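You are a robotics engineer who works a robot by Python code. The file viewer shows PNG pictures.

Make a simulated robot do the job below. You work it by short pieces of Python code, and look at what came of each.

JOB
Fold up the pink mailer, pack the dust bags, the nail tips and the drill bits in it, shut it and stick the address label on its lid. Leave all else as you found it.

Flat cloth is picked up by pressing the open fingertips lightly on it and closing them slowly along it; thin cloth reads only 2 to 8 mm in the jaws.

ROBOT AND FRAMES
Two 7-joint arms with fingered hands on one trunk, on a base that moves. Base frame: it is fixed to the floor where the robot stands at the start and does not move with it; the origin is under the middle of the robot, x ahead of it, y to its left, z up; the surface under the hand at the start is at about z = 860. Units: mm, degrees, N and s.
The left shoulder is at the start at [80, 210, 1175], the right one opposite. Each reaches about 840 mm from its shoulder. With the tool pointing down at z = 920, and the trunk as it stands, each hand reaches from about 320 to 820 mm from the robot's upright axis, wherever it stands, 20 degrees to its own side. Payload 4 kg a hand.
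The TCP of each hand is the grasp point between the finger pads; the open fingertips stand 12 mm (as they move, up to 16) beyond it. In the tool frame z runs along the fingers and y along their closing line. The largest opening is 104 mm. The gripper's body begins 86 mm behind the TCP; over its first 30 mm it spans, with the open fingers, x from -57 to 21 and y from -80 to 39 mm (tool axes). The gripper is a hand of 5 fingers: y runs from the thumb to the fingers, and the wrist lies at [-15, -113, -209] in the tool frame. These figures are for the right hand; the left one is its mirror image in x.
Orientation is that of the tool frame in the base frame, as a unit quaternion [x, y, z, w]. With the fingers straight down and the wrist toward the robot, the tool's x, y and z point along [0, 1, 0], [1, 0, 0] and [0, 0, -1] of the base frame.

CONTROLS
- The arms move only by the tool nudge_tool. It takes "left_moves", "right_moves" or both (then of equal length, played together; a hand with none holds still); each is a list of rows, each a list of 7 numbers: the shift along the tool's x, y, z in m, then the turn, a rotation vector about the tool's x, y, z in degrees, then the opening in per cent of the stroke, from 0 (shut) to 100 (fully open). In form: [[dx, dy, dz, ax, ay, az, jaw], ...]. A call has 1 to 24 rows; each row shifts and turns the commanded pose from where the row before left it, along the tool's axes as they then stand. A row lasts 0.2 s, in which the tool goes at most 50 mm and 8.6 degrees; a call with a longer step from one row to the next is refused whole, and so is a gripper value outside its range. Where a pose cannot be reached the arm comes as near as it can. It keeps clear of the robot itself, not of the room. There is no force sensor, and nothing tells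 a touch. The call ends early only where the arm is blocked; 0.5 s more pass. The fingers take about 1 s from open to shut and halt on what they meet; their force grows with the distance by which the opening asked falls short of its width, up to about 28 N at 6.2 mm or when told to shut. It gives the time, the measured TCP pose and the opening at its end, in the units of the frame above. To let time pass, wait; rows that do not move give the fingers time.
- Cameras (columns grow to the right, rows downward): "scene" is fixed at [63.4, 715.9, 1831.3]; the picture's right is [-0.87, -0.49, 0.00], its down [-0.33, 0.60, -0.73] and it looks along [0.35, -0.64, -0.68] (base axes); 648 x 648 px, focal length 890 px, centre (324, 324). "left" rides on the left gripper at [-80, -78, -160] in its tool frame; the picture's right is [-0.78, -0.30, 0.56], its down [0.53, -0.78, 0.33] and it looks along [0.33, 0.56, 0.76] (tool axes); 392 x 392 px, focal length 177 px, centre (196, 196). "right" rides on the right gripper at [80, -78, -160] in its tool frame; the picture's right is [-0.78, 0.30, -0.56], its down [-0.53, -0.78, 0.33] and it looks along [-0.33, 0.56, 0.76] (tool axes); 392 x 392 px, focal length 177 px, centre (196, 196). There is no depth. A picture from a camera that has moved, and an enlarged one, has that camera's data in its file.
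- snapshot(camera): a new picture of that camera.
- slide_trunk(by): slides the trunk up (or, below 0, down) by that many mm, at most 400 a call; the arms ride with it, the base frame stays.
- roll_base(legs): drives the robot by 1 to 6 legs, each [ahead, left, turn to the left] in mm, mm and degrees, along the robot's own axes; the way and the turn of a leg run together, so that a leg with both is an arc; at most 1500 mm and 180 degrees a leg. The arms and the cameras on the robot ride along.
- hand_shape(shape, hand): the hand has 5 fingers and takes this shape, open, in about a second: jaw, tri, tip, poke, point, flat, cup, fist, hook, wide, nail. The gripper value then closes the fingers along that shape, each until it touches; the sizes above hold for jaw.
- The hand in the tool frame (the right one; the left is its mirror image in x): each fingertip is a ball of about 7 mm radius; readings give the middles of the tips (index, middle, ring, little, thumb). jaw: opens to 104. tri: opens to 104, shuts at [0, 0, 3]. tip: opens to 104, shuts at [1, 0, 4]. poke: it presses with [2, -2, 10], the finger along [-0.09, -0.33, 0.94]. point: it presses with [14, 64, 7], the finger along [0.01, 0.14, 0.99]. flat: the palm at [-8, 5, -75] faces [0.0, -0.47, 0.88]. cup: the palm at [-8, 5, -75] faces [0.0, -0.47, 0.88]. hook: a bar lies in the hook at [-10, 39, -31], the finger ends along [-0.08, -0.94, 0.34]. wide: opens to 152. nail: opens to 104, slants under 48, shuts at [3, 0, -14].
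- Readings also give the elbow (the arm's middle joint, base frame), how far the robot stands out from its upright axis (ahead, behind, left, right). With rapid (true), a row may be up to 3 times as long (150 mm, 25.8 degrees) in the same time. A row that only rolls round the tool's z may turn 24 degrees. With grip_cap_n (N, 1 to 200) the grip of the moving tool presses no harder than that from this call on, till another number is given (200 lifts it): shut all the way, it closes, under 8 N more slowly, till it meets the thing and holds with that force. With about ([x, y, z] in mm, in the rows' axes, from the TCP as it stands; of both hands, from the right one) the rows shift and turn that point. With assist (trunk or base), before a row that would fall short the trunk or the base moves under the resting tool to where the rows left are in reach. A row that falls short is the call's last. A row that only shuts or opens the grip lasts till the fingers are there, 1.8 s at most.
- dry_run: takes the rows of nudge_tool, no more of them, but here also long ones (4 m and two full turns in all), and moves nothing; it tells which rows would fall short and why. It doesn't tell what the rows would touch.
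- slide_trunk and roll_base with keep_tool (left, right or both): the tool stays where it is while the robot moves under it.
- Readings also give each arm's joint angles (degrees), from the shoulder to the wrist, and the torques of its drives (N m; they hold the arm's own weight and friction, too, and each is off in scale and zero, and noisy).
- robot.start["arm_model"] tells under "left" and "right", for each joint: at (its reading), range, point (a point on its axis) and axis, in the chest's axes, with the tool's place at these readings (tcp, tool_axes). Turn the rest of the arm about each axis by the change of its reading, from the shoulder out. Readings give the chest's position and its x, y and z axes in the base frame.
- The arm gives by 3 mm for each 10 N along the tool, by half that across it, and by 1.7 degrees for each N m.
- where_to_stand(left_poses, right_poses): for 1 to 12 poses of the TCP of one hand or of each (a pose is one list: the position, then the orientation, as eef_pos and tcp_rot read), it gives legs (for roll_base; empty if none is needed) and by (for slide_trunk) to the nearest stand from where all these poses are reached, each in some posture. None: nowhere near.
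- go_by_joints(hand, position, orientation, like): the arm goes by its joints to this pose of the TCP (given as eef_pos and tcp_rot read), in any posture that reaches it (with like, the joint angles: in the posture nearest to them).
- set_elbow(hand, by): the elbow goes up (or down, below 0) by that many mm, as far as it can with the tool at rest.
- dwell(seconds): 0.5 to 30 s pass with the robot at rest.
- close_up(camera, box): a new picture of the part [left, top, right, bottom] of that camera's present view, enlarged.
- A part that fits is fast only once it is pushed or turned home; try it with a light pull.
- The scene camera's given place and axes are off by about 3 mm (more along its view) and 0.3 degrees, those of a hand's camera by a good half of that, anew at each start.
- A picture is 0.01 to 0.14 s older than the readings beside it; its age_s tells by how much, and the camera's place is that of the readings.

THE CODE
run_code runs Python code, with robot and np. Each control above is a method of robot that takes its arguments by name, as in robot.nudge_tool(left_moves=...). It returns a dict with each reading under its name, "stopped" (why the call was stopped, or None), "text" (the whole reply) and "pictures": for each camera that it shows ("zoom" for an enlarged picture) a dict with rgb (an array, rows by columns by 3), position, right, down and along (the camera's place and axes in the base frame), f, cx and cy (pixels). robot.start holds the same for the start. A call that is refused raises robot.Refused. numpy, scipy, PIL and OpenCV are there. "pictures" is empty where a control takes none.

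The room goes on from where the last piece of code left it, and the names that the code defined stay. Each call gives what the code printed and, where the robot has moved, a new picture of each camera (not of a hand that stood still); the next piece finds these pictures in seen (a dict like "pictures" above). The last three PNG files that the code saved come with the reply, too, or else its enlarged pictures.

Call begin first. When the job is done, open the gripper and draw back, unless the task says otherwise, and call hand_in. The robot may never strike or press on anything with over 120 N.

Request:
begin()

```text
The code runs in /workdir/runs/start0.
clock: 0.0
left_eef_pos: [584.7, 92.3, 1154.1]
left_tcp_rot: [0.707, 0.707, 0.0, -0.002]
left_opening: 103.8
left_shape: jaw
left_fingertips: [[-6.1, 57.5, 3.2], [10.9, 59.1, 3.5], [28.6, 59.4, -0.1], [42.6, 57.2, -18.8], [0.3, -58.9, 1.6]]
left_joint angles: [-22.0, 77.3, 10.6, 77.2, -22.2, -115.4, -0.4]
left_joint torques: [0.34, 13.66, -0.93, 3.09, -0.07, 0.89, 0.07]
left_elbow: [346.3, 98.5, 1091.3]
right_eef_pos: [428.7, -424.4, 1024.5]
right_tcp_rot: [0.707, 0.707, -0.002, -0.001]
right_opening: 103.2
right_shape: jaw
right_fingertips: [[5.4, 58.0, 2.9], [-10.7, 59.2, 4.7], [-28.1, 59.1, -0.1], [-43.1, 56.8, -18.9], [0.1, -59.1, 2.8]]
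right_joint angles: [58.8, 49.6, -17.9, 105.5, 42.7, -114.9, -11.6]
right_joint torques: [-0.67, 10.06, 1.72, 3.96, 0.07, 0.85, -0.1]
right_elbow: [186.8, -398.2, 964.3]
trunk travel left (down, up): [-550.0, 290.0]
robot x, y, heading: [1.4, -2.8, -0.2]
stands out: [661.0, 270.0, 293.0, 487.0]
chest position: [3.6, -2.1, 1174.6]
chest axes: [[1.0, 0.0, -0.0027], [0.0, 1.0, 0.0013], [0.0027, -0.0013, 1.0]]
at 0 s; pictures: scene, right, left
```

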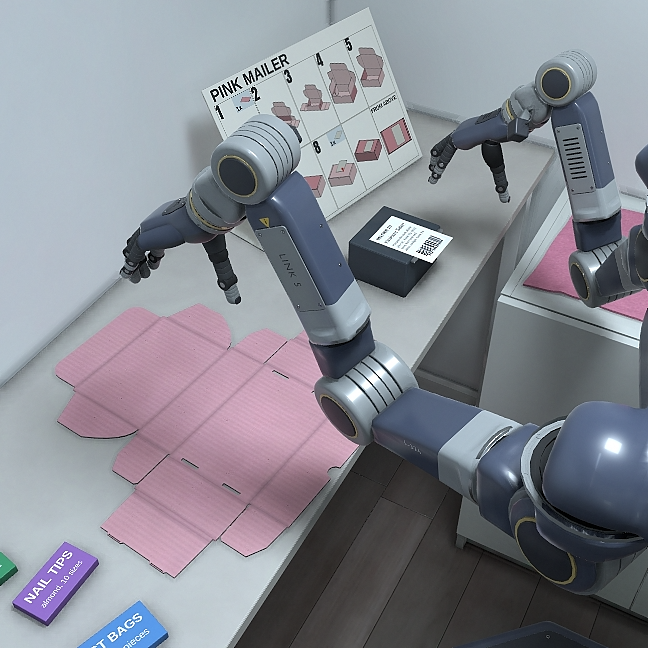

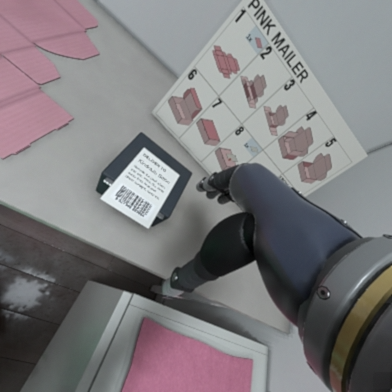

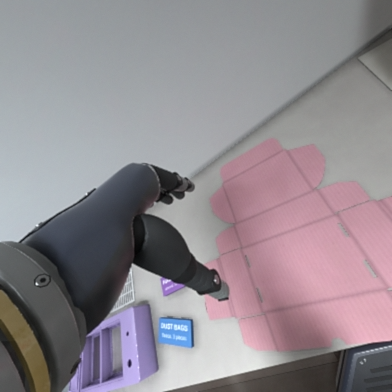

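```python
print(robot.start.keys())
print(robot.start['arm_model'])
from PIL import Image
r=robot.close_up(camera='scene', box=[190,0,430,240])
print(r['text'])
Image.fromarray(r['pictures']['zoom']['rgb']).save('a.png')
r=robot.close_up(camera='right', box=[140,0,380,240])
Image.fromarray(r['pictures']['zoom']['rgb']).save('b.png')
print({k:v for k,v in r['pictures']['zoom'].items() if k!='rgb'}, r['pictures']['zoom']['rgb'].shape)
import os; print(os.listdir('.'))
```

```text
dict_keys(['stopped', 'text', 'clock', 'left_eef_pos', 'left_tcp_rot', 'left_opening', 'left_shape', 'left_fingertips', 'left_joint angles', 'left_joint torques', 'left_elbow', 'right_eef_pos', 'right_tcp_rot', 'right_opening', 'right_shape', 'right_fingertips', 'right_joint angles', 'right_joint torques', 'right_elbow', 'trunk travel left (down, up)', 'robot x, y, heading', 'stands out', 'chest position', 'chest axes', 'pictures', 'arm_model'])
{'left': {'at': [-22.0, 77.34, 10.55, 77.21, -22.24, -115.4, -0.36], 'range': [[-107.0, 107.0], [-66.0, 124.0], [-147.0, 147.0], [2.0, 147.0], [-164.0, 164.0], [-115.0, 115.0], [-172.0, 172.0]], 'point': [[76.6, 211.6, 70.0], [76.8, 211.5, 0.0], [158.3, 178.6, -19.4], [343.1, 99.9, -84.0], [370.7, 108.2, 9.7], [464.4, 109.6, 190.9], [506.8, 109.5, 135.2]], 'axis': [[-0.0027, 0.0013, 1.0], [-0.3746, -0.9272, 0.0002], [-0.9052, 0.3658, 0.2162], [-0.3316, -0.9263, 0.1789], [-0.4595, -0.0071, -0.8881], [0.0049, -1.0, 0.0054], [-0.6052, 0.0014, 0.7961]], 'slides': [False, False, False, False, False, False, False], 'tcp': [578.8, 94.2, -17.8], 'tool_axes': [[0.0002, 1.0, -0.0016], [1.0, -0.0002, 0.0042], [0.0042, -0.0016, -1.0]]}, 'right': {'at': [58.85, 49.62, -17.87, 105.48, 42.7, -114.92, -11.58], 'range': [[-107.0, 107.0], [-66.0, 124.0], [-147.0, 147.0], [2.0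, 147.0], [-164.0, 164.0], [-115.0, 115.0], [-172.0, 172.0]], 'point': [[76.6, -208.4, 70.6], [76.8, -208.5, 0.6], [112.4, -267.3, -57.6], [184.0, -397.0, -207.8], [216.7, -399.8, -115.4], [309.1, -436.6, 62.7], [351.5, -436.7, 7.0]], 'axis': [[0.0027, -0.0013, -1.0], [-0.8558, -0.5173, -0.0017], [0.3958, -0.6527, -0.646], [-0.7122, -0.6622, 0.2327], [0.453, -0.1805, 0.873], [-0.1598, -0.9799, -0.1197], [0.6045, -0.0013, -0.7966]], 'slides': [False, False, False, False, False, False, False], 'tcp': [423.3, -421.9, -146.1], 'tool_axes': [[-0.0002, 1.0, -0.0018], [1.0, 0.0002, 0.0034], [0.0034, -0.0017, -1.0]]}}
2.70 times; it has an f, cx and cy of its own
{'position': array([ 350.9, -345. , 1185.7]), 'right': array([ 0.2979, -0.7764,  0.5555]), 'down': array([-0.7781, -0.5346, -0.3299]), 'along': array([ 0.5531, -0.3339, -0.7633]), 'f': 289.5, 'cx': 91.5, 'cy': 320.1, 'age_s': 0.043} (392, 392, 3)
['now.json', '.link', '.new', 'a.png', '.mark', '.shown', 'printed.txt', 'pics', 'b.png']
at 0 s; pictures: a.png, b.png
```

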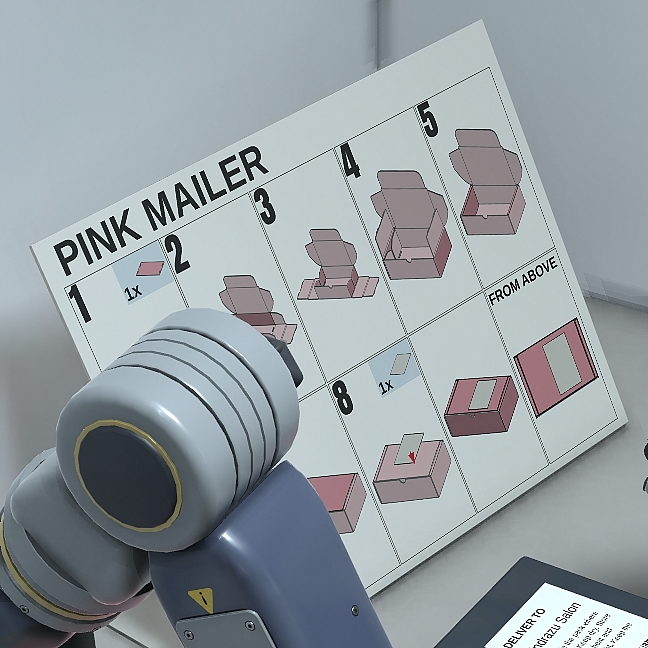

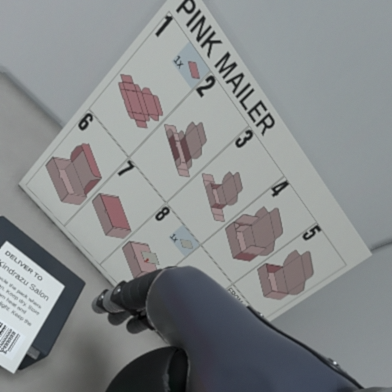

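```python
import cv2
def zoom(cam, box):
    r=robot.close_up(camera=cam, box=[int(b) for b in box])
    return r['pictures']['zoom']
def rot(im,a,s=1.0):
    h,w=im.shape[:2]
    M=cv2.getRotationMatrix2D((w/2,h/2),a,1.0)
    return cv2.warpAffine(im,M,(w,h),flags=cv2.INTER_CUBIC)
cs=[(226,61),(254,91),(277,121),(296,143),(313,167),(185,107),(207,132),(228,156)]
ims=[rot(zoom('right',[x-32,y-32,x+33,y+33])['rgb'],50) for x,y in cs]
Image.fromarray(np.vstack([np.hstack(ims[:2]),np.hstack(ims[2:4])])).resize((1100,1100),Image.LANCZOS).save('a.png')
Image.fromarray(np.vstack([np.hstack(ims[4:6]),np.hstack(ims[6:8])])).resize((1100,1100),Image.LANCZOS).save('b.png')
Image.fromarray(zoom('scene',[300,30,420,150])['rgb']).save('c.png')
```

```text
at 0 s; pictures: a.png, b.png, c.png
```

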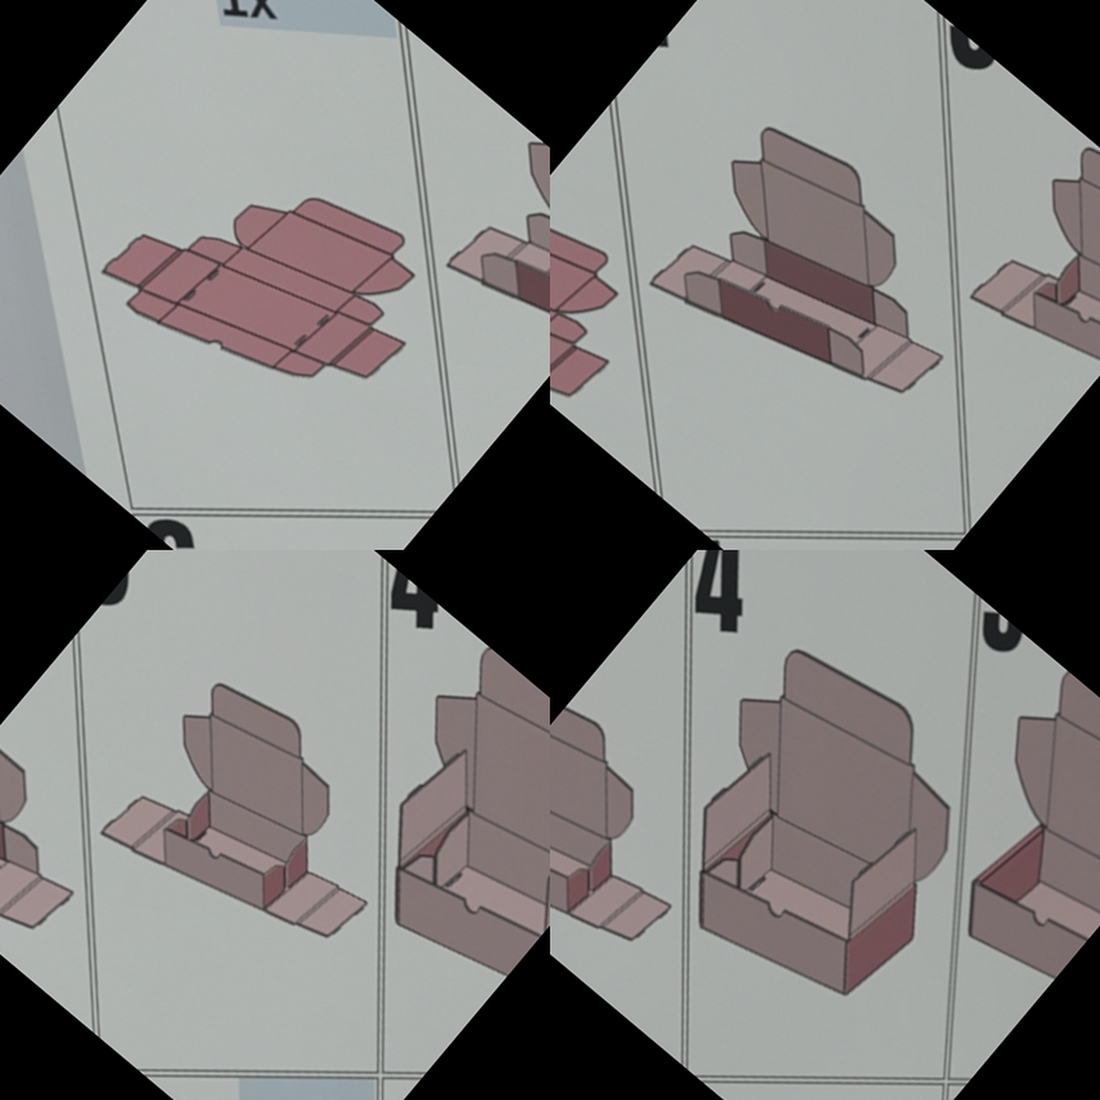

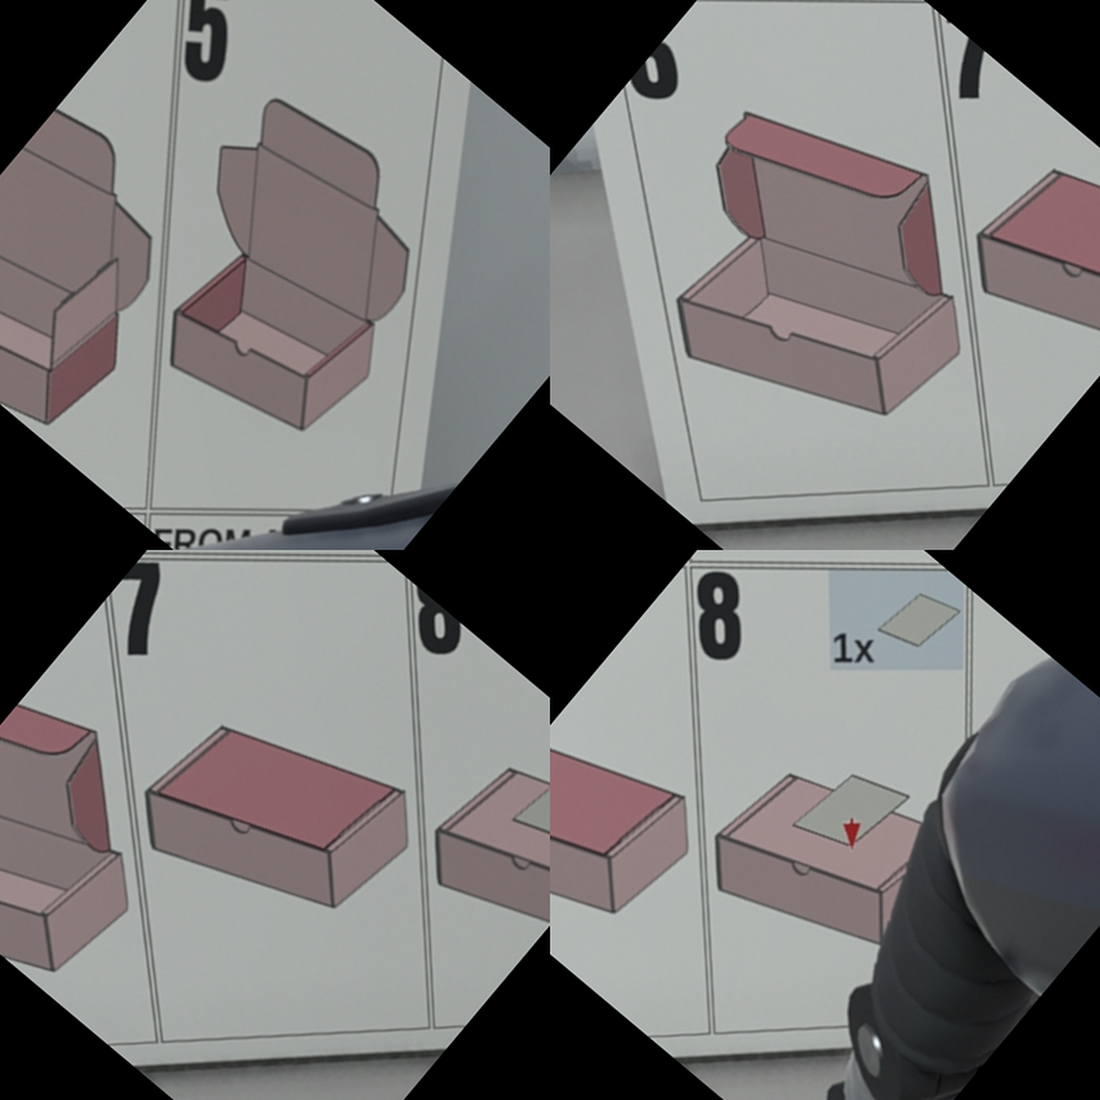

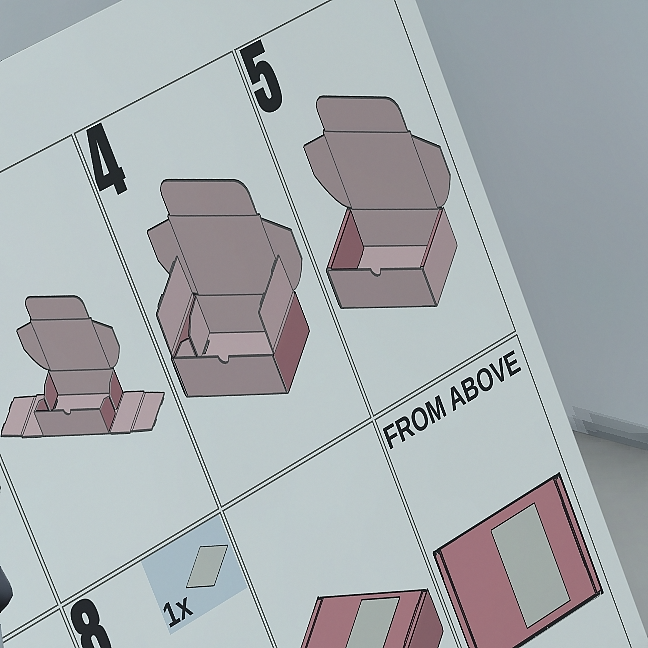

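```python
lib = r'''
import numpy as np, cv2, json
from PIL import Image, ImageDraw
from scipy.spatial.transform import Rotation as Rot, Slerp
A=lambda *a: np.array(a,float) if len(a)>1 else np.array(a[0],float)
def unit(v): v=np.array(v,float); return v/np.linalg.norm(v)
def Rx(a): return Rot.from_euler('x',a,degrees=True).as_matrix()
def Ry(a): return Rot.from_euler('y',a,degrees=True).as_matrix()
def Rz(a): return Rot.from_euler('z',a,degrees=True).as_matrix()
def Rax(ax,a): return Rot.from_rotvec(unit(ax)*np.radians(a)).as_matrix()
R0=np.array([[0,1,0],[1,0,0],[0,0,-1.]]).T
def quat(R): return Rot.from_matrix(R).as_quat().tolist()
def ang(Ra,Rb): return np.degrees(np.linalg.norm(Rot.from_matrix(Ra.T@Rb).as_rotvec()))
def upd(r):
    S['last']=r
    for k in r:
        if k not in('pictures','text'): S['rd'][k]=r[k]
    return r
def meas(h):
    return A(S['rd'][h+'_eef_pos']), Rot.from_quat(S['rd'][h+'_tcp_rot']).as_matrix()
def sync(h=None):
    for k in ([h] if h else ['left','right']):
        p,R=meas(k); S['cmd'][k]=[p,R]
def cmd(h): return S['cmd'][h][0].copy(), S['cmd'][h][1].copy()
def tips(h):
    p,R=meas(h); return (R@A(S['rd'][h+'_fingertips']).T).T+p
def status(h=None):
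    for k in ([h] if h else ['left','right']):
        p,R=meas(k); pc,Rc=cmd(k)
        print(k,'pos',p.round(1),'err',(p-pc).round(1),'aerr',np.degrees(Rot.from_matrix(R@Rc.T).as_rotvec()).round(1),'open',S['rd'][k+'_opening'],S['rd'][k+'_shape'],'q',S['rd'][k+'_joint angles'],'elb',S['rd'][k+'_elbow'])
def zoom(cam, box):
    r=robot.close_up(camera=cam, box=[int(b) for b in box])
    return r['pictures']['zoom']
def snap(cam):
    r=robot.snapshot(camera=cam); return r['pictures'][cam]
def proj(pic,P):
    P=np.atleast_2d(np.array(P,float))-pic['position']
    z=P@pic['along']
    return np.stack([pic['cx']+pic['f']*(P@pic['right'])/z, pic['cy']+pic['f']*(P@pic['down'])/z],-1).squeeze()
def ray(pic,u,v):
    return unit(pic['along']+pic['right']*(u-pic['cx'])/pic['f']+pic['down']*(v-pic['cy'])/pic['f'])
def hit(pic,u,v,z):
    d=ray(pic,u,v); return pic['position']+d*(z-pic['position'][2])/d[2]
def hitp(pic,u,v,p0,n):
    d=ray(pic,u,v); n=A(n); return pic['position']+d*((A(p0)-pic['position'])@n)/(d@n)
def tri(obs):
    M=np.zeros((3,3));b=np.zeros(3)
    for pic,u,v in obs:
        d=ray(pic,u,v);Q=np.eye(3)-np.outer(d,d);M+=Q;b+=Q@pic['position']
    X=np.linalg.solve(M,b)
    return X,[float(np.linalg.norm(np.cross(X-pic['position'],ray(pic,u,v)))) for pic,u,v in obs]
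def zoomat(cam,P,half,base=None):
    if base is None: base=snap(cam)
    u,v=proj(base,P); n=base['rgb'].shape[0]
    half=int(min(half,n//2))
    u=int(np.clip(u,half,n-half)); v=int(np.clip(v,half,n-half))
    return zoom(cam,[u-half,v-half,u+half,v+half])
def save(im,name,s=1):
    if isinstance(im,dict): im=im['rgb']
    im=Image.fromarray(np.ascontiguousarray(im))
    if s!=1: im=im.resize((int(im.width*s),int(im.height*s)),Image.BICUBIC)
    im.save(name)
def ortho(pic,z,xr,yr,s=2.0,grid=50):
    # top view: x up, y left
    H=int((xr[1]-xr[0])*s);W=int((yr[1]-yr[0])*s)
    X,Y=np.meshgrid(xr[1]-(np.arange(H)+.5)/s, yr[1]-(np.arange(W)+.5)/s, indexing='ij')
    uv=proj(pic,np.stack([X,Y,np.full_like(X,z)],-1).reshape(-1,3)).reshape(H,W,2).astype(np.float32)-0.5
    im=cv2.remap(pic['rgb'],uv[...,0],uv[...,1],cv2.INTER_CUBIC)
    if grid: im=gridon(im,xr,yr,s,grid)
    return im
def gridon(im,xr,yr,s,grid):
    im=np.ascontiguousarray(im)
    for x in np.arange(np.ceil(xr[0]/grid)*grid,xr[1]+1,grid):
        v=int((xr[1]-x)*s); cv2.putText(im,str(int(x)),(2,v+4),0,.4,(255,255,0),1)
        for y in np.arange(np.ceil(yr[0]/grid)*grid,yr[1]+1,grid):
            u=int((yr[1]-y)*s); cv2.drawMarker(im,(u,v),(0,90,255),cv2.MARKER_CROSS,6,1)
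    for y in np.arange(np.ceil(yr[0]/grid)*grid,yr[1]+1,grid):
        cv2.putText(im,str(int(y)),(int((yr[1]-y)*s)-12,10),0,.4,(255,255,0),1)
    return im
def interp(p0,Ra,p1,Rb,n):
    rv=Rot.from_matrix(Ra.T@Rb).as_rotvec()
    return [(p0+(p1-p0)*t, Ra@Rot.from_rotvec(rv*t).as_matrix()) for t in np.arange(1,n+1)/n]
def rows_of(h,poses,start=None):
    p,R=start if start is not None else cmd(h); rows=[]
    for (p1,R1,j) in poses:
        rows.append([float(x) for x in list(R.T@(p1-p)/1000)+list(np.degrees(Rot.from_matrix(R.T@R1).as_rotvec()))+[j]])
        p,R=p1,R1
    return rows
def play(left=None,right=None,quiet=False,**kw):
    # lists of (p,R,jaw) absolute commanded poses
    seq={k:list(v) for k,v in(('left',left),('right',right)) if v}
    n=max(len(v) for v in seq.values())
    for k in seq: seq[k]+= [seq[k][-1]]*(n-len(seq[k]))
    for i in range(0,n,24):
        a={k+'_moves':rows_of(k,v[i:i+24]) for k,v in seq.items()}
        r=upd(robot.nudge_tool(**a,**kw))
        for k,v in seq.items():
            e=v[i:i+24][-1]; S['cmd'][k]=[e[0].copy(),e[1].copy()]; S['jaw'][k]=e[2]
        extra=[l for l in r['text'].split('\n') if l.split(':')[0] not in r and not l.startswith('at ')]
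        if extra and not quiet: print('TXT',extra)
        if r['stopped']:
            print('STOPPED',r['stopped'])
            for k in seq: sync(k)
            raise RuntimeError('stopped')
    return r
def path(h,wps,step=30,astep=7,start=None):
    p,R=start if start is not None else cmd(h); j=S['jaw'][h]; out=[]
    for w in wps:
        p1=p if w[0] is None else A(w[0]); R1=R if len(w)<2 or w[1] is None else w[1]; j1=j if len(w)<3 or w[2] is None else w[2]
        n=int(max(1,np.ceil(np.linalg.norm(p1-p)/step-1e-6),np.ceil(ang(R,R1)/astep-1e-6)))
        out+=[(a,b,j+(j1-j)*(i+1)/n) for i,(a,b) in enumerate(interp(p,R,p1,R1,n))]
        p,R,j=p1,R1,j1
    return out
def go(h,p=None,R=None,jaw=None,step=30,astep=7,show=True,**kw):
    r=play(**{h:path(h,[(p,R,jaw)],step,astep)},**kw)
    if show: status(h)
    return r
def rel(h,d,**kw): return go(h,cmd(h)[0]+A(d),**kw)
def dry(h,wps):
    P=[(A(w[0]),w[1],S['jaw'][h]) for w in wps]
    r=robot.dry_run(**{h+'_moves':rows_of(h,P)}); return r['text']
def shape(h,s):
    r=upd(robot.hand_shape(shape=s,hand=h)); S['jaw'][h]=100; return r
def goj(h,p,R,like=None):
    kw={} if like is None else {'like':[float(x) for x in like]}
    r=upd(robot.go_by_joints(hand=h,position=[float(x) for x in p],orientation=quat(R),**kw)); S['cmd'][h]=[A(p),R.copy()]
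    if r['stopped']: print('STOPPED',r['stopped']); sync(h)
    status(h); return r
'''
open('lib.py','w').write(lib)
S={'rd':{},'cmd':{},'jaw':{'left':100,'right':100}}
exec(lib)
np.set_printoptions(suppress=True,precision=2,linewidth=160)
upd(robot.start); sync()
P0={k:v for k,v in robot.start['pictures'].items()}
print({k:v for k,v in P0['scene'].items() if k!='rgb'})
print(dry('left',[([500,480,1154],R0)]))
r=go('left',[500,480,1154],R0)
print(r['text'])
```

```text
{'position': array([  63.4,  715.9, 1831.3]), 'right': array([-0.87, -0.49,  0.  ]), 'down': array([-0.33,  0.6 , -0.73]), 'along': array([ 0.35, -0.64, -0.68]), 'f': 890.2, 'cx': 324.0, 'cy': 324.0, 'age_s': 0.084}
every row is in reach
left fingertips at the last pose, as now bent (base frame): [[557.0, 474.0, 1150.0], [558.0, 491.0, 1149.0], [559.0, 508.0, 1153.0], [556.0, 523.0, 1172.0], [440.0, 480.0, 1151.0]]
left pos [ 498.5  479.5 1157.3] err [-1.5 -0.5  3.3] aerr [-0.1  0.1 -0.1] open 103.8 jaw q [5.1, 106.5, 70.1, 73.1, -62.9, -104.7, -70.6] elb [370.1, 215.4, 1252.0]
clock: 3.3
left_eef_pos: [498.5, 479.5, 1157.3]
left_tcp_rot: [0.708, 0.707, -0.001, 0.0]
left_opening: 103.8
left_shape: jaw
left_fingertips: [[-6.1, 57.5, 3.2], [10.9, 59.1, 3.5], [28.6, 59.4, -0.1], [42.6, 57.2, -18.8], [0.3, -58.9, 1.6]]
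left_joint angles: [5.1, 106.5, 70.1, 73.1, -62.9, -104.7, -70.6]
left_joint torques: [-0.45, 12.1, -3.86, -0.59, 0.86, 0.37, 0.08]
left_elbow: [370.1, 215.4, 1252.0]
right_eef_pos: [429.6, -422.8, 1025.7]
right_tcp_rot: [0.707, 0.707, -0.002, -0.001]
right_opening: 103.2
right_shape: jaw
right_fingertips: [[5.4, 58.0, 2.9], [-10.7, 59.2, 4.7], [-28.1, 59.1, -0.1], [-43.1, 56.8, -18.9], [0.1, -59.1, 2.8]]
right_joint angles: [58.9, 49.9, -17.9, 105.3, 42.9, -115.0, -11.4]
right_joint torques: [-0.78, 10.44, 1.62, 3.69, -0.02, 0.89, -0.04]
right_elbow: [186.5, -396.8, 966.8]
left joints allow a turn about the tool's z of: [30.0, -140.0]
trunk travel left (down, up): [-550.0, 290.0]
robot x, y, heading: [1.4, -2.8, -0.2]
stands out: [575.0, 270.0, 542.0, 486.0]
chest position: [3.1, 0.3, 1174.2]
chest axes: [[1.0, 0.0, -0.0024], [0.0, 1.0, -0.0001], [0.0024, 0.0001, 1.0]]
at 3 s; pictures: scene, left
```

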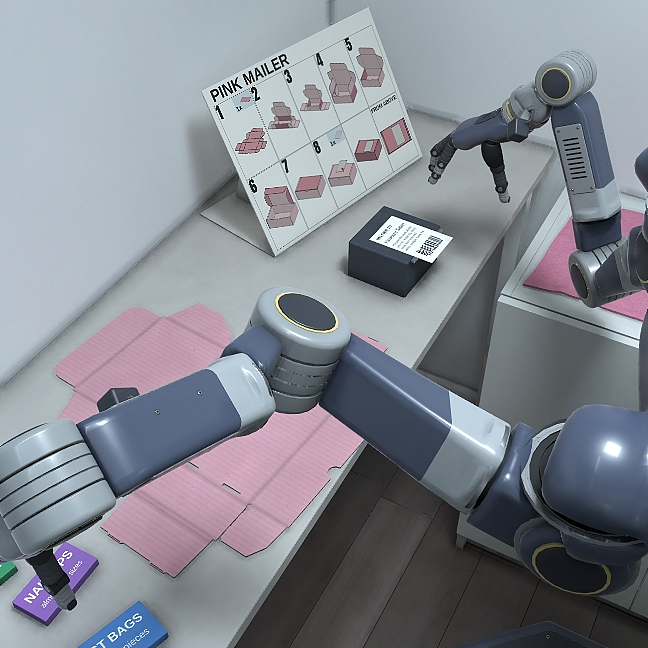

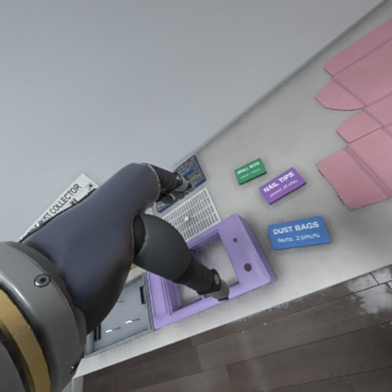

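```python
lib2=r'''
AM=robot.start['arm_model']
def chest():
    return A(S['rd']['chest position']), A(S['rd']['chest axes']).T
def fk(h,q,ch=None,full=False):
    m=AM[h]; R=np.eye(3); t=np.zeros(3); pts=[]; axs=[]
    for i in range(7):
        p=A(m['point'][i]); a=unit(m['axis'][i])
        pts.append(R@p+t); axs.append(R@a)
        Ri=Rot.from_rotvec(a*np.radians(q[i]-m['at'][i])).as_matrix()
        t=R@(p-Ri@p)+t; R=R@Ri
    P=R@A(m['tcp'])+t; RR=R@A(m['tool_axes']).T
    c,C=ch if ch is not None else chest()
    if full: return C@P+c, C@RR, (C@A(pts).T).T+c, (C@A(axs).T).T
    return C@P+c, C@RR
def ik(h,p,R,q0,ch=None,it=80,marg=2):
    lim=A(AM[h]['range']); q=A(q0).copy(); lo=lim[:,0]+marg; hi=lim[:,1]-marg; q=np.clip(q,lo,hi)
    for k in range(it):
        P,RR,pts,axs=fk(h,q,ch,True)
        e=np.r_[p-P,200*Rot.from_matrix(R@RR.T).as_rotvec()]
        if np.linalg.norm(e)<0.5: break
        J=np.vstack([np.cross(axs,P-pts).T,200*axs.T])
        free=np.ones(7,bool)
        for _ in range(3):
            Jf=J*free
            dq=np.degrees(Jf.T@np.linalg.solve(Jf@Jf.T+100*np.eye(6),e))
            bad=((q<=lo+1e-6)&(dq<0))|((q>=hi-1e-6)&(dq>0))
            if not bad.any(): break
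            free&=~bad
        dq*=min(1,20/ (np.abs(dq).max()+1e-9))
        q=np.clip(q+dq,lo,hi)
    return q,np.linalg.norm(e)
def iks(h,p,R,ch=None,n=20,seed=0):
    rng=np.random.default_rng(seed); lim=A(AM[h]['range']); out=[]
    for i in range(n):
        q,e=ik(h,A(p),R,lim[:,0]+(lim[:,1]-lim[:,0])*rng.uniform(.15,.85,7),ch,it=50)
        if e<1: out.append((float(np.min(np.minimum(q-lim[:,0],lim[:,1]-q))),q,fk(h,q,ch,True)[2][3]))
    return sorted(out,key=lambda x:-x[0])
'''
open('lib2.py','w').write(lib2); exec(lib2)
print(fk('left',S['rd']['left_joint angles'],full=True))
r=upd(robot.set_elbow(hand='left',by=-250)); status('left')
print(dry('left',[([380,650,1154],Rz(45)@R0)]))
```

```text
(array([ 495.83,  480.85, 1158.27]), array([[ 0.,  1.,  0.],
       [ 1., -0., -0.],
       [-0.,  0., -1.]]), array([[  79.87,  211.91, 1244.  ],
       [  79.9 ,  211.81, 1173.99],
       [ 165.83,  219.54, 1199.63],
       [ 369.99,  218.93, 1252.89],
       [ 360.75,  310.36, 1287.04],
       [ 382.26,  496.63, 1367.39],
       [ 424.43,  496.44, 1311.52]]), array([[-0.  ,  0.  ,  1.  ],
       [ 0.09, -1.  ,  0.  ],
       [-0.95, -0.09, -0.28],
       [-0.24, -0.36,  0.9 ],
       [-0.11, -0.91, -0.39],
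       [ 0.75, -0.33,  0.57],
       [-0.6 ,  0.  ,  0.8 ]]))
left pos [ 498.4  479.7 1156.7] err [-1.6 -0.3  2.7] aerr [-0.1 -0.1 -0.2] open 103.8 jaw q [11.7, 95.5, 53.3, 72.6, -42.0, -115.3, -61.7] elb [377.1, 254.9, 1185.6]
every row is in reach
left fingertips at the last pose, as now bent (base frame): [[425.0, 687.0, 1150.0], [414.0, 700.0, 1149.0], [403.0, 713.0, 1152.0], [390.0, 721.0, 1171.0], [338.0, 609.0, 1151.0]]
at 4 s; pictures: scene
```

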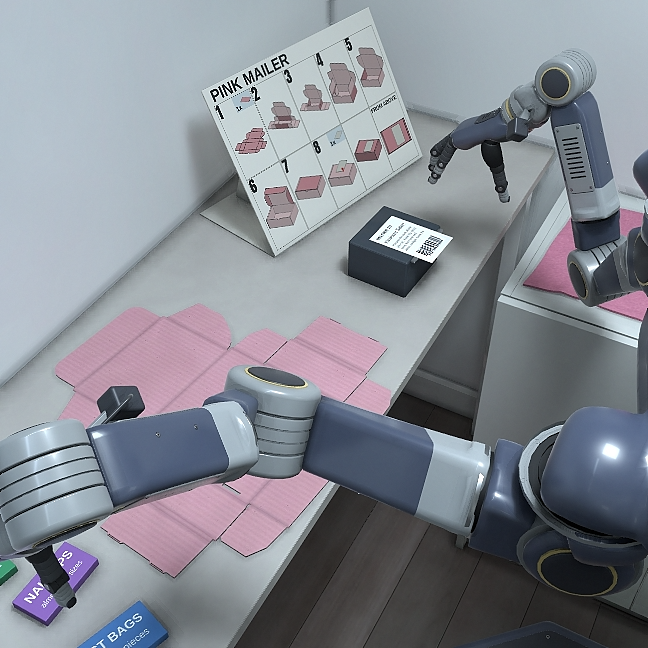

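```python
r=go('left',[380,650,1120],Rz(50)@R0)
sc=snap('scene')
z1=zoom('scene',[40,270,400,630])
save(ortho(z1,861,(330,900),(-120,500),1.8),'a.png')
save(z1,'b.png',1.6)
```

```text
left pos [ 379.8  650.1 1117.5] err [-0.2  0.1 -2.5] aerr [-0.4 -0.4  0.1] open 103.8 jaw q [24.2, 94.5, 62.7, 76.0, -59.6, -92.1, -43.0] elb [363.8, 316.5, 1185.8]
at 6 s; pictures: scene, left, a.png, b.png
```

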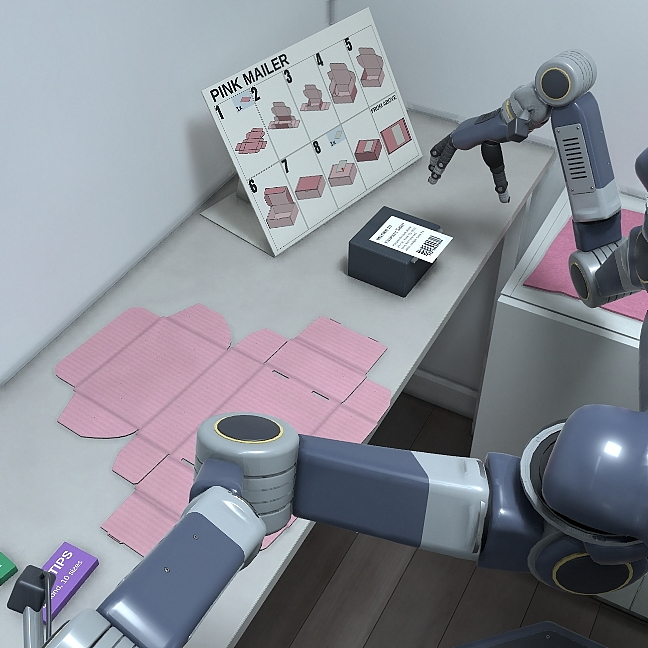

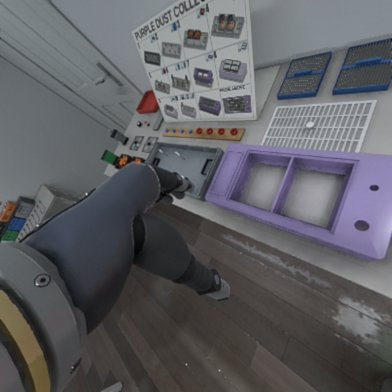

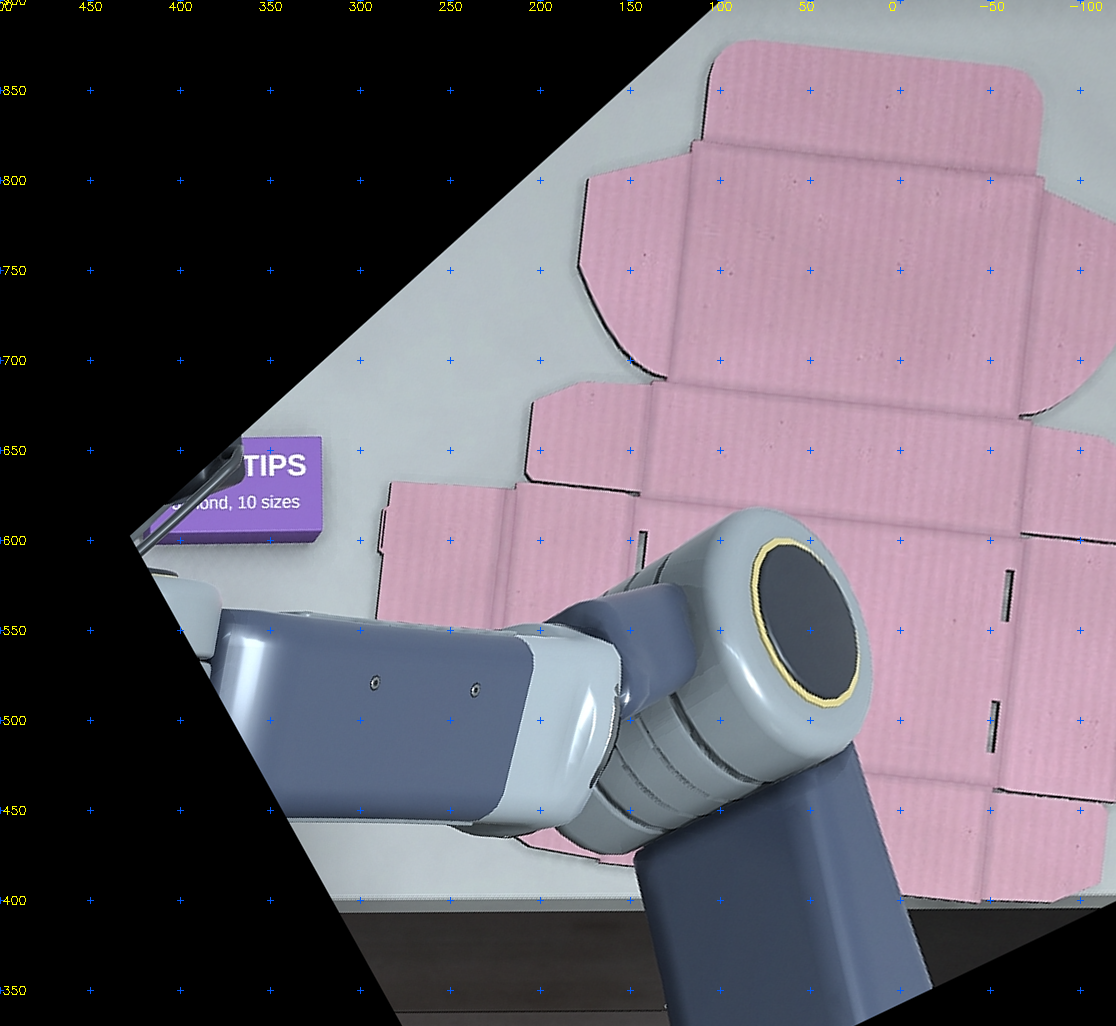

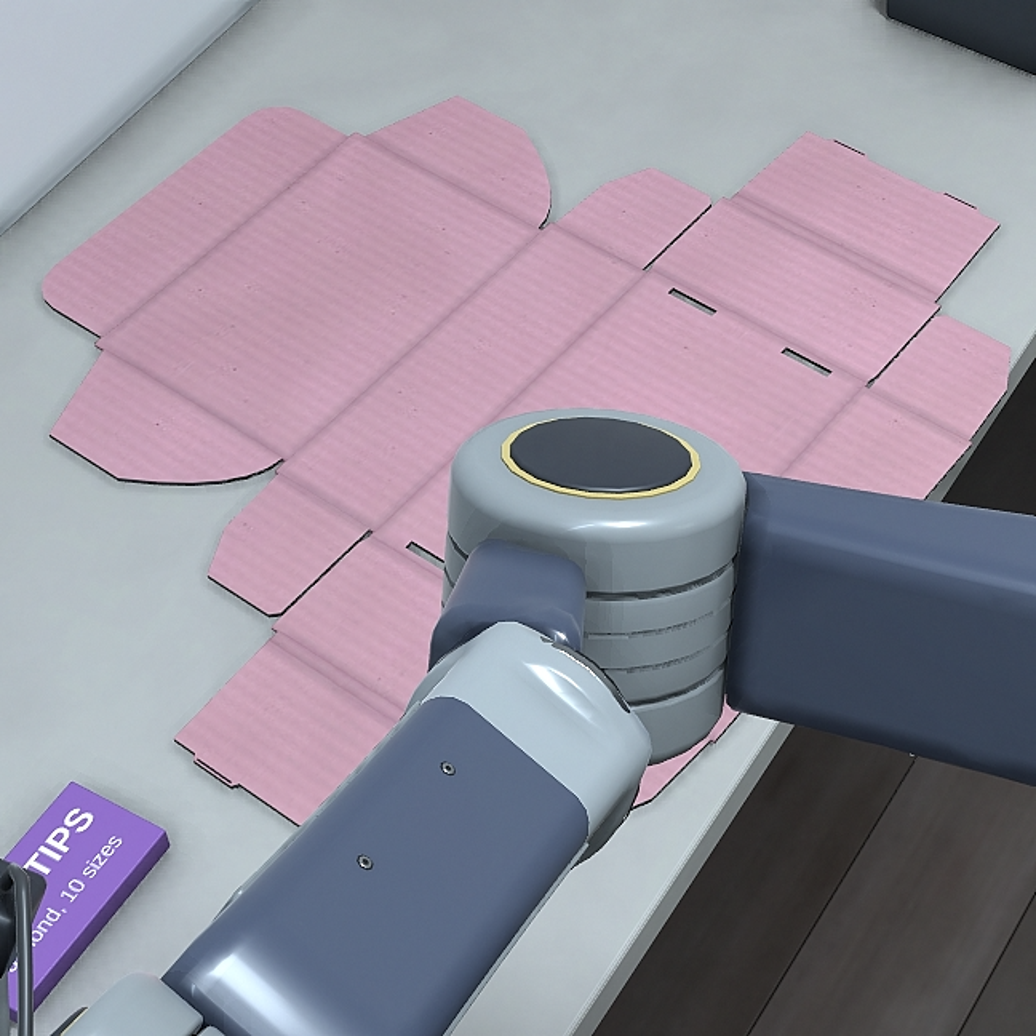

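```python
q,e=ik('left',A(330,620,1100),Rz(50)@R0,[70,55,10,100,-30,-105,10]); print(q,e,fk('left',q,full=True)[2][3])
goj('left',A(330,620,1100),Rz(50)@R0,like=q)
z1=zoom('scene',[40,270,400,630])
save(ortho(z1,861,(380,900),(-240,330),2.0),'a.png')
save(z1,'b.png',1.6)
```

```text
[  33.87   75.37   40.55   90.43  -35.2  -111.82  -38.22] 0.39529942615072755 [ 324.09  360.23 1083.52]
left pos [ 330.6  620.3 1100.4] err [0.6 0.3 0.4] aerr [ 0.1 -0.1 -0.1] open 103.8 jaw q [24.9, 86.7, 56.7, 90.3, -52.6, -102.2, -49.5] elb [356.2, 321.6, 1144.7]
at 8 s; pictures: scene, left, a.png, b.png
```

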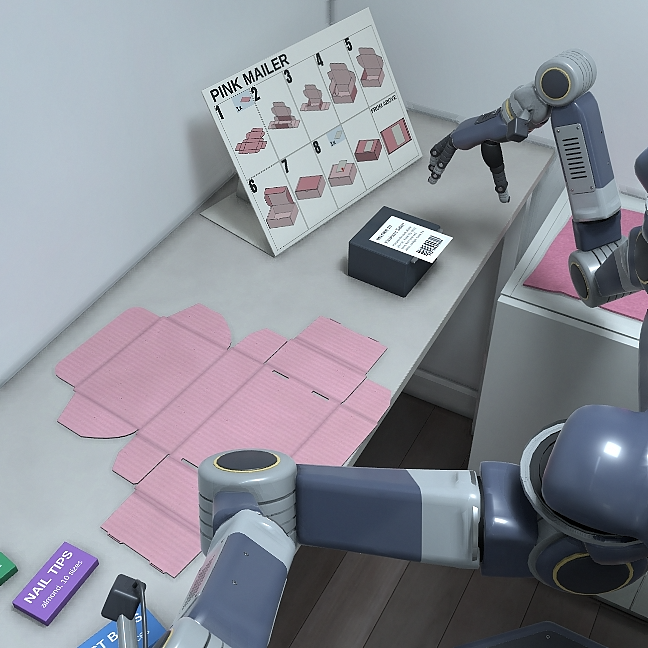

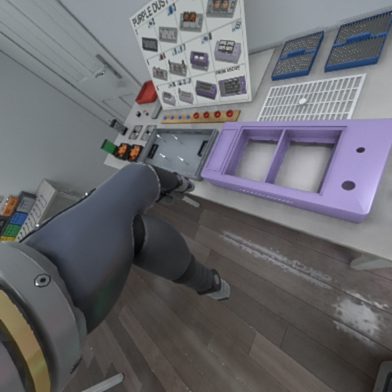

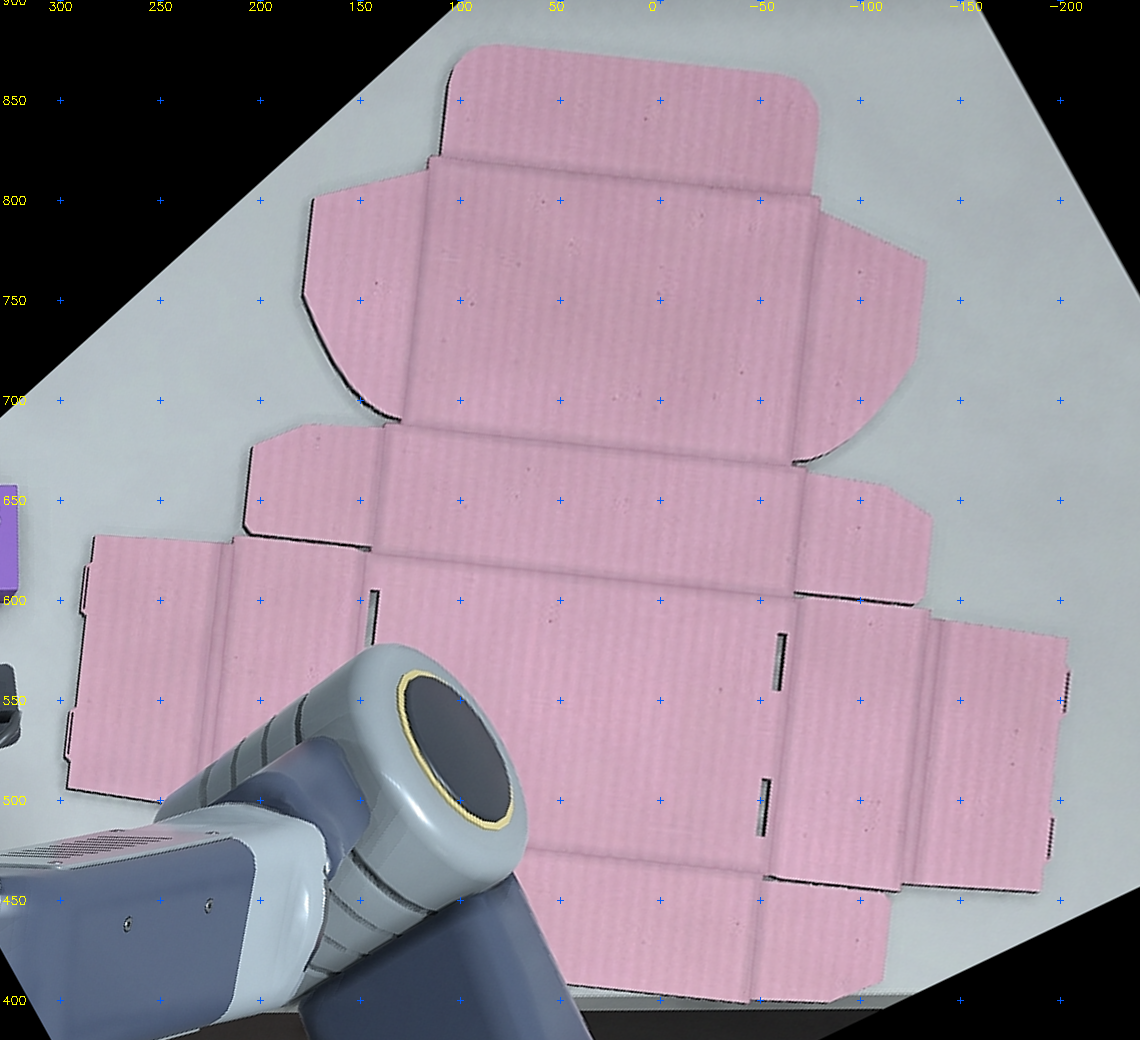

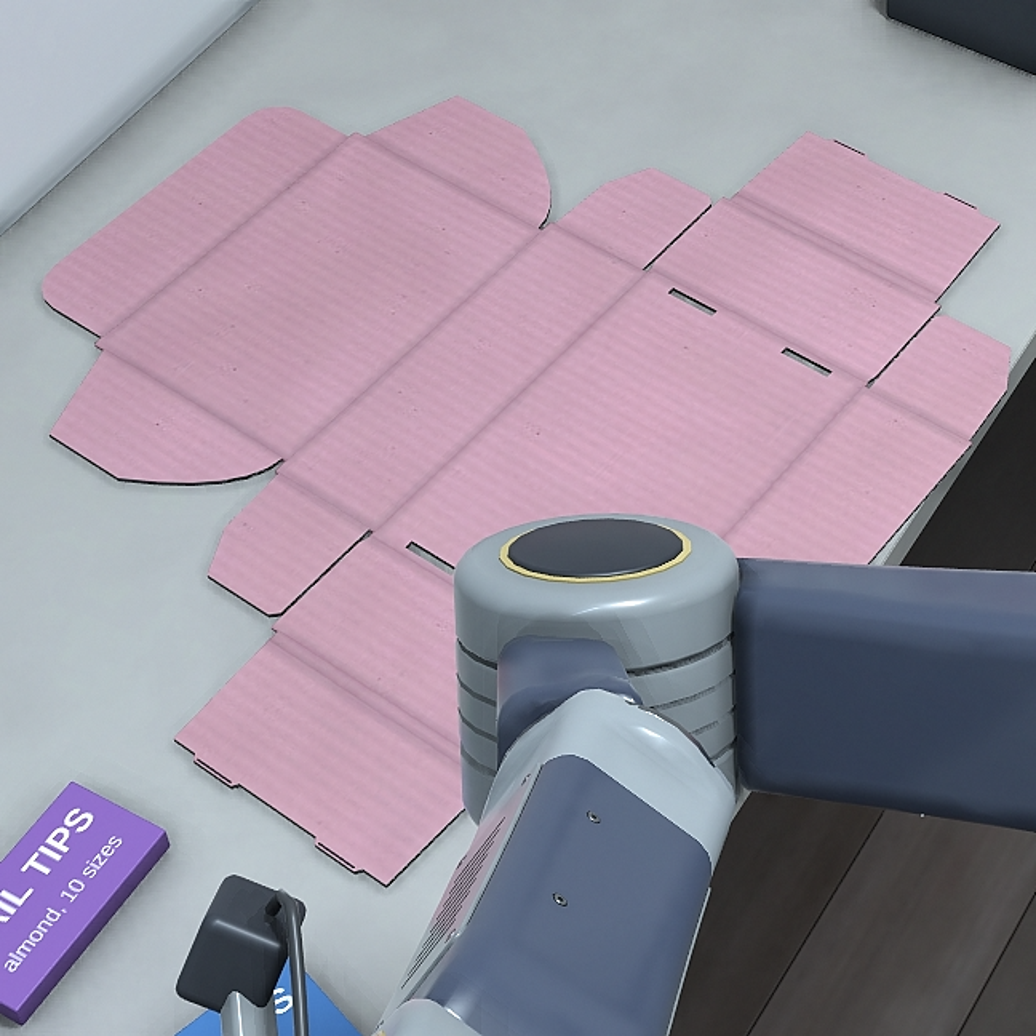

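```python
import time
Rv=Rz(29)@Rx(38)@R0
print(dry('right',[([450,-350,1120],R0),([560,-120,1080],Rv)]))
play(right=path('right',[([450,-350,1120],R0),([560,-120,1080],Rv)])); status('right')
def plane_view(pic,o,eu,ev,ur,vr,s=2.0,grid=20):
    W=int((ur[1]-ur[0])*s);H=int((vr[1]-vr[0])*s)
    V,U=np.meshgrid(vr[0]+(np.arange(H)+.5)/s, ur[0]+(np.arange(W)+.5)/s, indexing='ij')
    P=A(o)+U[...,None]*A(eu)+V[...,None]*A(ev)
    uv=proj(pic,P.reshape(-1,3)).reshape(H,W,2).astype(np.float32)-0.5
    im=np.ascontiguousarray(cv2.remap(pic['rgb'],uv[...,0],uv[...,1],cv2.INTER_CUBIC))
    if grid:
        for v in np.arange(np.ceil(vr[0]/grid)*grid,vr[1],grid):
            cv2.putText(im,str(int(v)),(1,int((v-vr[0])*s)+4),0,.33,(255,255,0),1)
            for u in np.arange(np.ceil(ur[0]/grid)*grid,ur[1],grid):
                cv2.drawMarker(im,(int((u-ur[0])*s),int((v-vr[0])*s)),(255,60,0),cv2.MARKER_CROSS,4,1)
        for u in np.arange(np.ceil(ur[0]/grid)*grid,ur[1],grid):
            cv2.putText(im,str(int(u)),(int((u-ur[0])*s)-8,9),0,.33,(255,255,0),1)
    return im
def handview(lab):
    p,R=meas('right'); z=zoomat('scene',p+R@A(0,10,-60),115)
    im=plane_view(z,p,-R[:,1],R[:,2],(-130,110),(-160,30),2.0)
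    cv2.putText(im,lab,(40,370),0,.6,(255,0,0),2); print(lab,S['rd']['right_opening'],S['rd']['right_fingertips'])
    return im
ims=[]
for j in (100,50,0):
    go('right',jaw=j,show=False); ims.append(handview('jaw%d'%j))
for s_ in ('flat','point','poke','hook','wide','nail'):
    shape('right',s_); ims.append(handview(s_))
for j in (40,20,0):
    go('right',jaw=j,show=False); ims.append(handview('nail%d'%j))
save(np.vstack([np.hstack(ims[0:3]),np.hstack(ims[3:6])]),'a.png')
save(np.vstack([np.hstack(ims[6:9]),np.hstack(ims[9:12])]),'b.png')
```

```text
every row is in reach
right fingertips at the last pose, as now bent (base frame): [[606.0, -85.0, 1084.0], [614.0, -96.0, 1073.0], [621.0, -110.0, 1065.0], [631.0, -131.0, 1071.0], [507.0, -147.0, 1081.0]]
right pos [ 558.5 -120.1 1081.7] err [-1.5 -0.1  1.7] aerr [ 0.  -0.2  0. ] open 103.7 jaw q [35.0, 69.5, -41.6, 73.6, 87.4, -88.1, 11.8] elb [295.5, -380.4, 1054.3]
jaw100 103.7 [[5.4, 58.0, 2.9], [-10.7, 59.2, 4.7], [-28.1, 59.1, -0.1], [-43.1, 56.8, -18.9], [0.1, -59.1, 2.8]]
jaw50 51.0 [[5.7, 33.5, 4.5], [-11.0, 32.6, 3.8], [-26.3, 34.4, -0.3], [-42.0, 36.1, -11.5], [-0.3, -32.5, 3.1]]
jaw0 0.0 [[8.8, 4.5, 3.3], [-10.8, 3.4, 3.0], [-27.6, 2.6, -0.5], [-43.2, 6.3, -12.4], [-0.3, -1.3, 2.1]]
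flat 96.1 [[13.0, 90.9, -19.2], [-10.9, 99.4, -13.0], [-31.8, 92.5, -17.2], [-57.4, 68.6, -29.3], [43.0, 53.5, -43.2]]
point 0.1 [[14.0, 66.8, -1.2], [-10.2, -7.8, -52.6], [-24.3, -9.1, -57.2], [-37.9, -10.7, -61.2], [18.5, 33.1, -26.6]]
poke 0.1 [[2.0, 5.6, 4.8], [-8.5, -2.8, -43.9], [-26.0, -6.4, -53.0], [-38.5, -8.9, -54.6], [11.1, 0.9, -38.5]]
hook 40.0 [[8.4, 35.9, -14.0], [-11.0, 38.8, -9.4], [-28.0, 33.2, -13.7], [-47.6, 25.8, -27.7], [47.8, 50.5, -43.0]]
wide 127.5 [[5.9, 82.0, -13.8], [-11.0, 82.0, -12.3], [-27.0, 78.0, -13.2], [-45.4, 73.7, -33.6], [9.7, -76.0, -7.9]]
nail 98.6 [[1.2, 59.5, 2.5], [-8.8, -2.9, -43.8], [-25.5, -6.6, -49.1], [-36.5, -9.2, -54.8], [0.9, -60.8, 1.5]]
nail40 42.2 [[1.6, 27.8, -13.9], [-9.4, -3.7, -47.3], [-25.0, -7.0, -55.0], [-36.2, -8.2, -62.7], [0.9, -27.3, -15.4]]
nail20 20.0 [[2.9, 14.8, -14.3], [-9.5, -3.6, -48.1], [-24.9, -6.2, -55.3], [-36.9, -7.9, -62.3], [3.0, -17.1, -16.3]]
nail0 0.0 [[3.5, 5.0, -13.0], [-8.3, -3.9, -47.8], [-25.3, -7.0, -54.9], [-37.4, -8.4, -60.6], [1.4, -6.9, -14.8]]
at 28 s; pictures: scene, right, a.png, b.png
```

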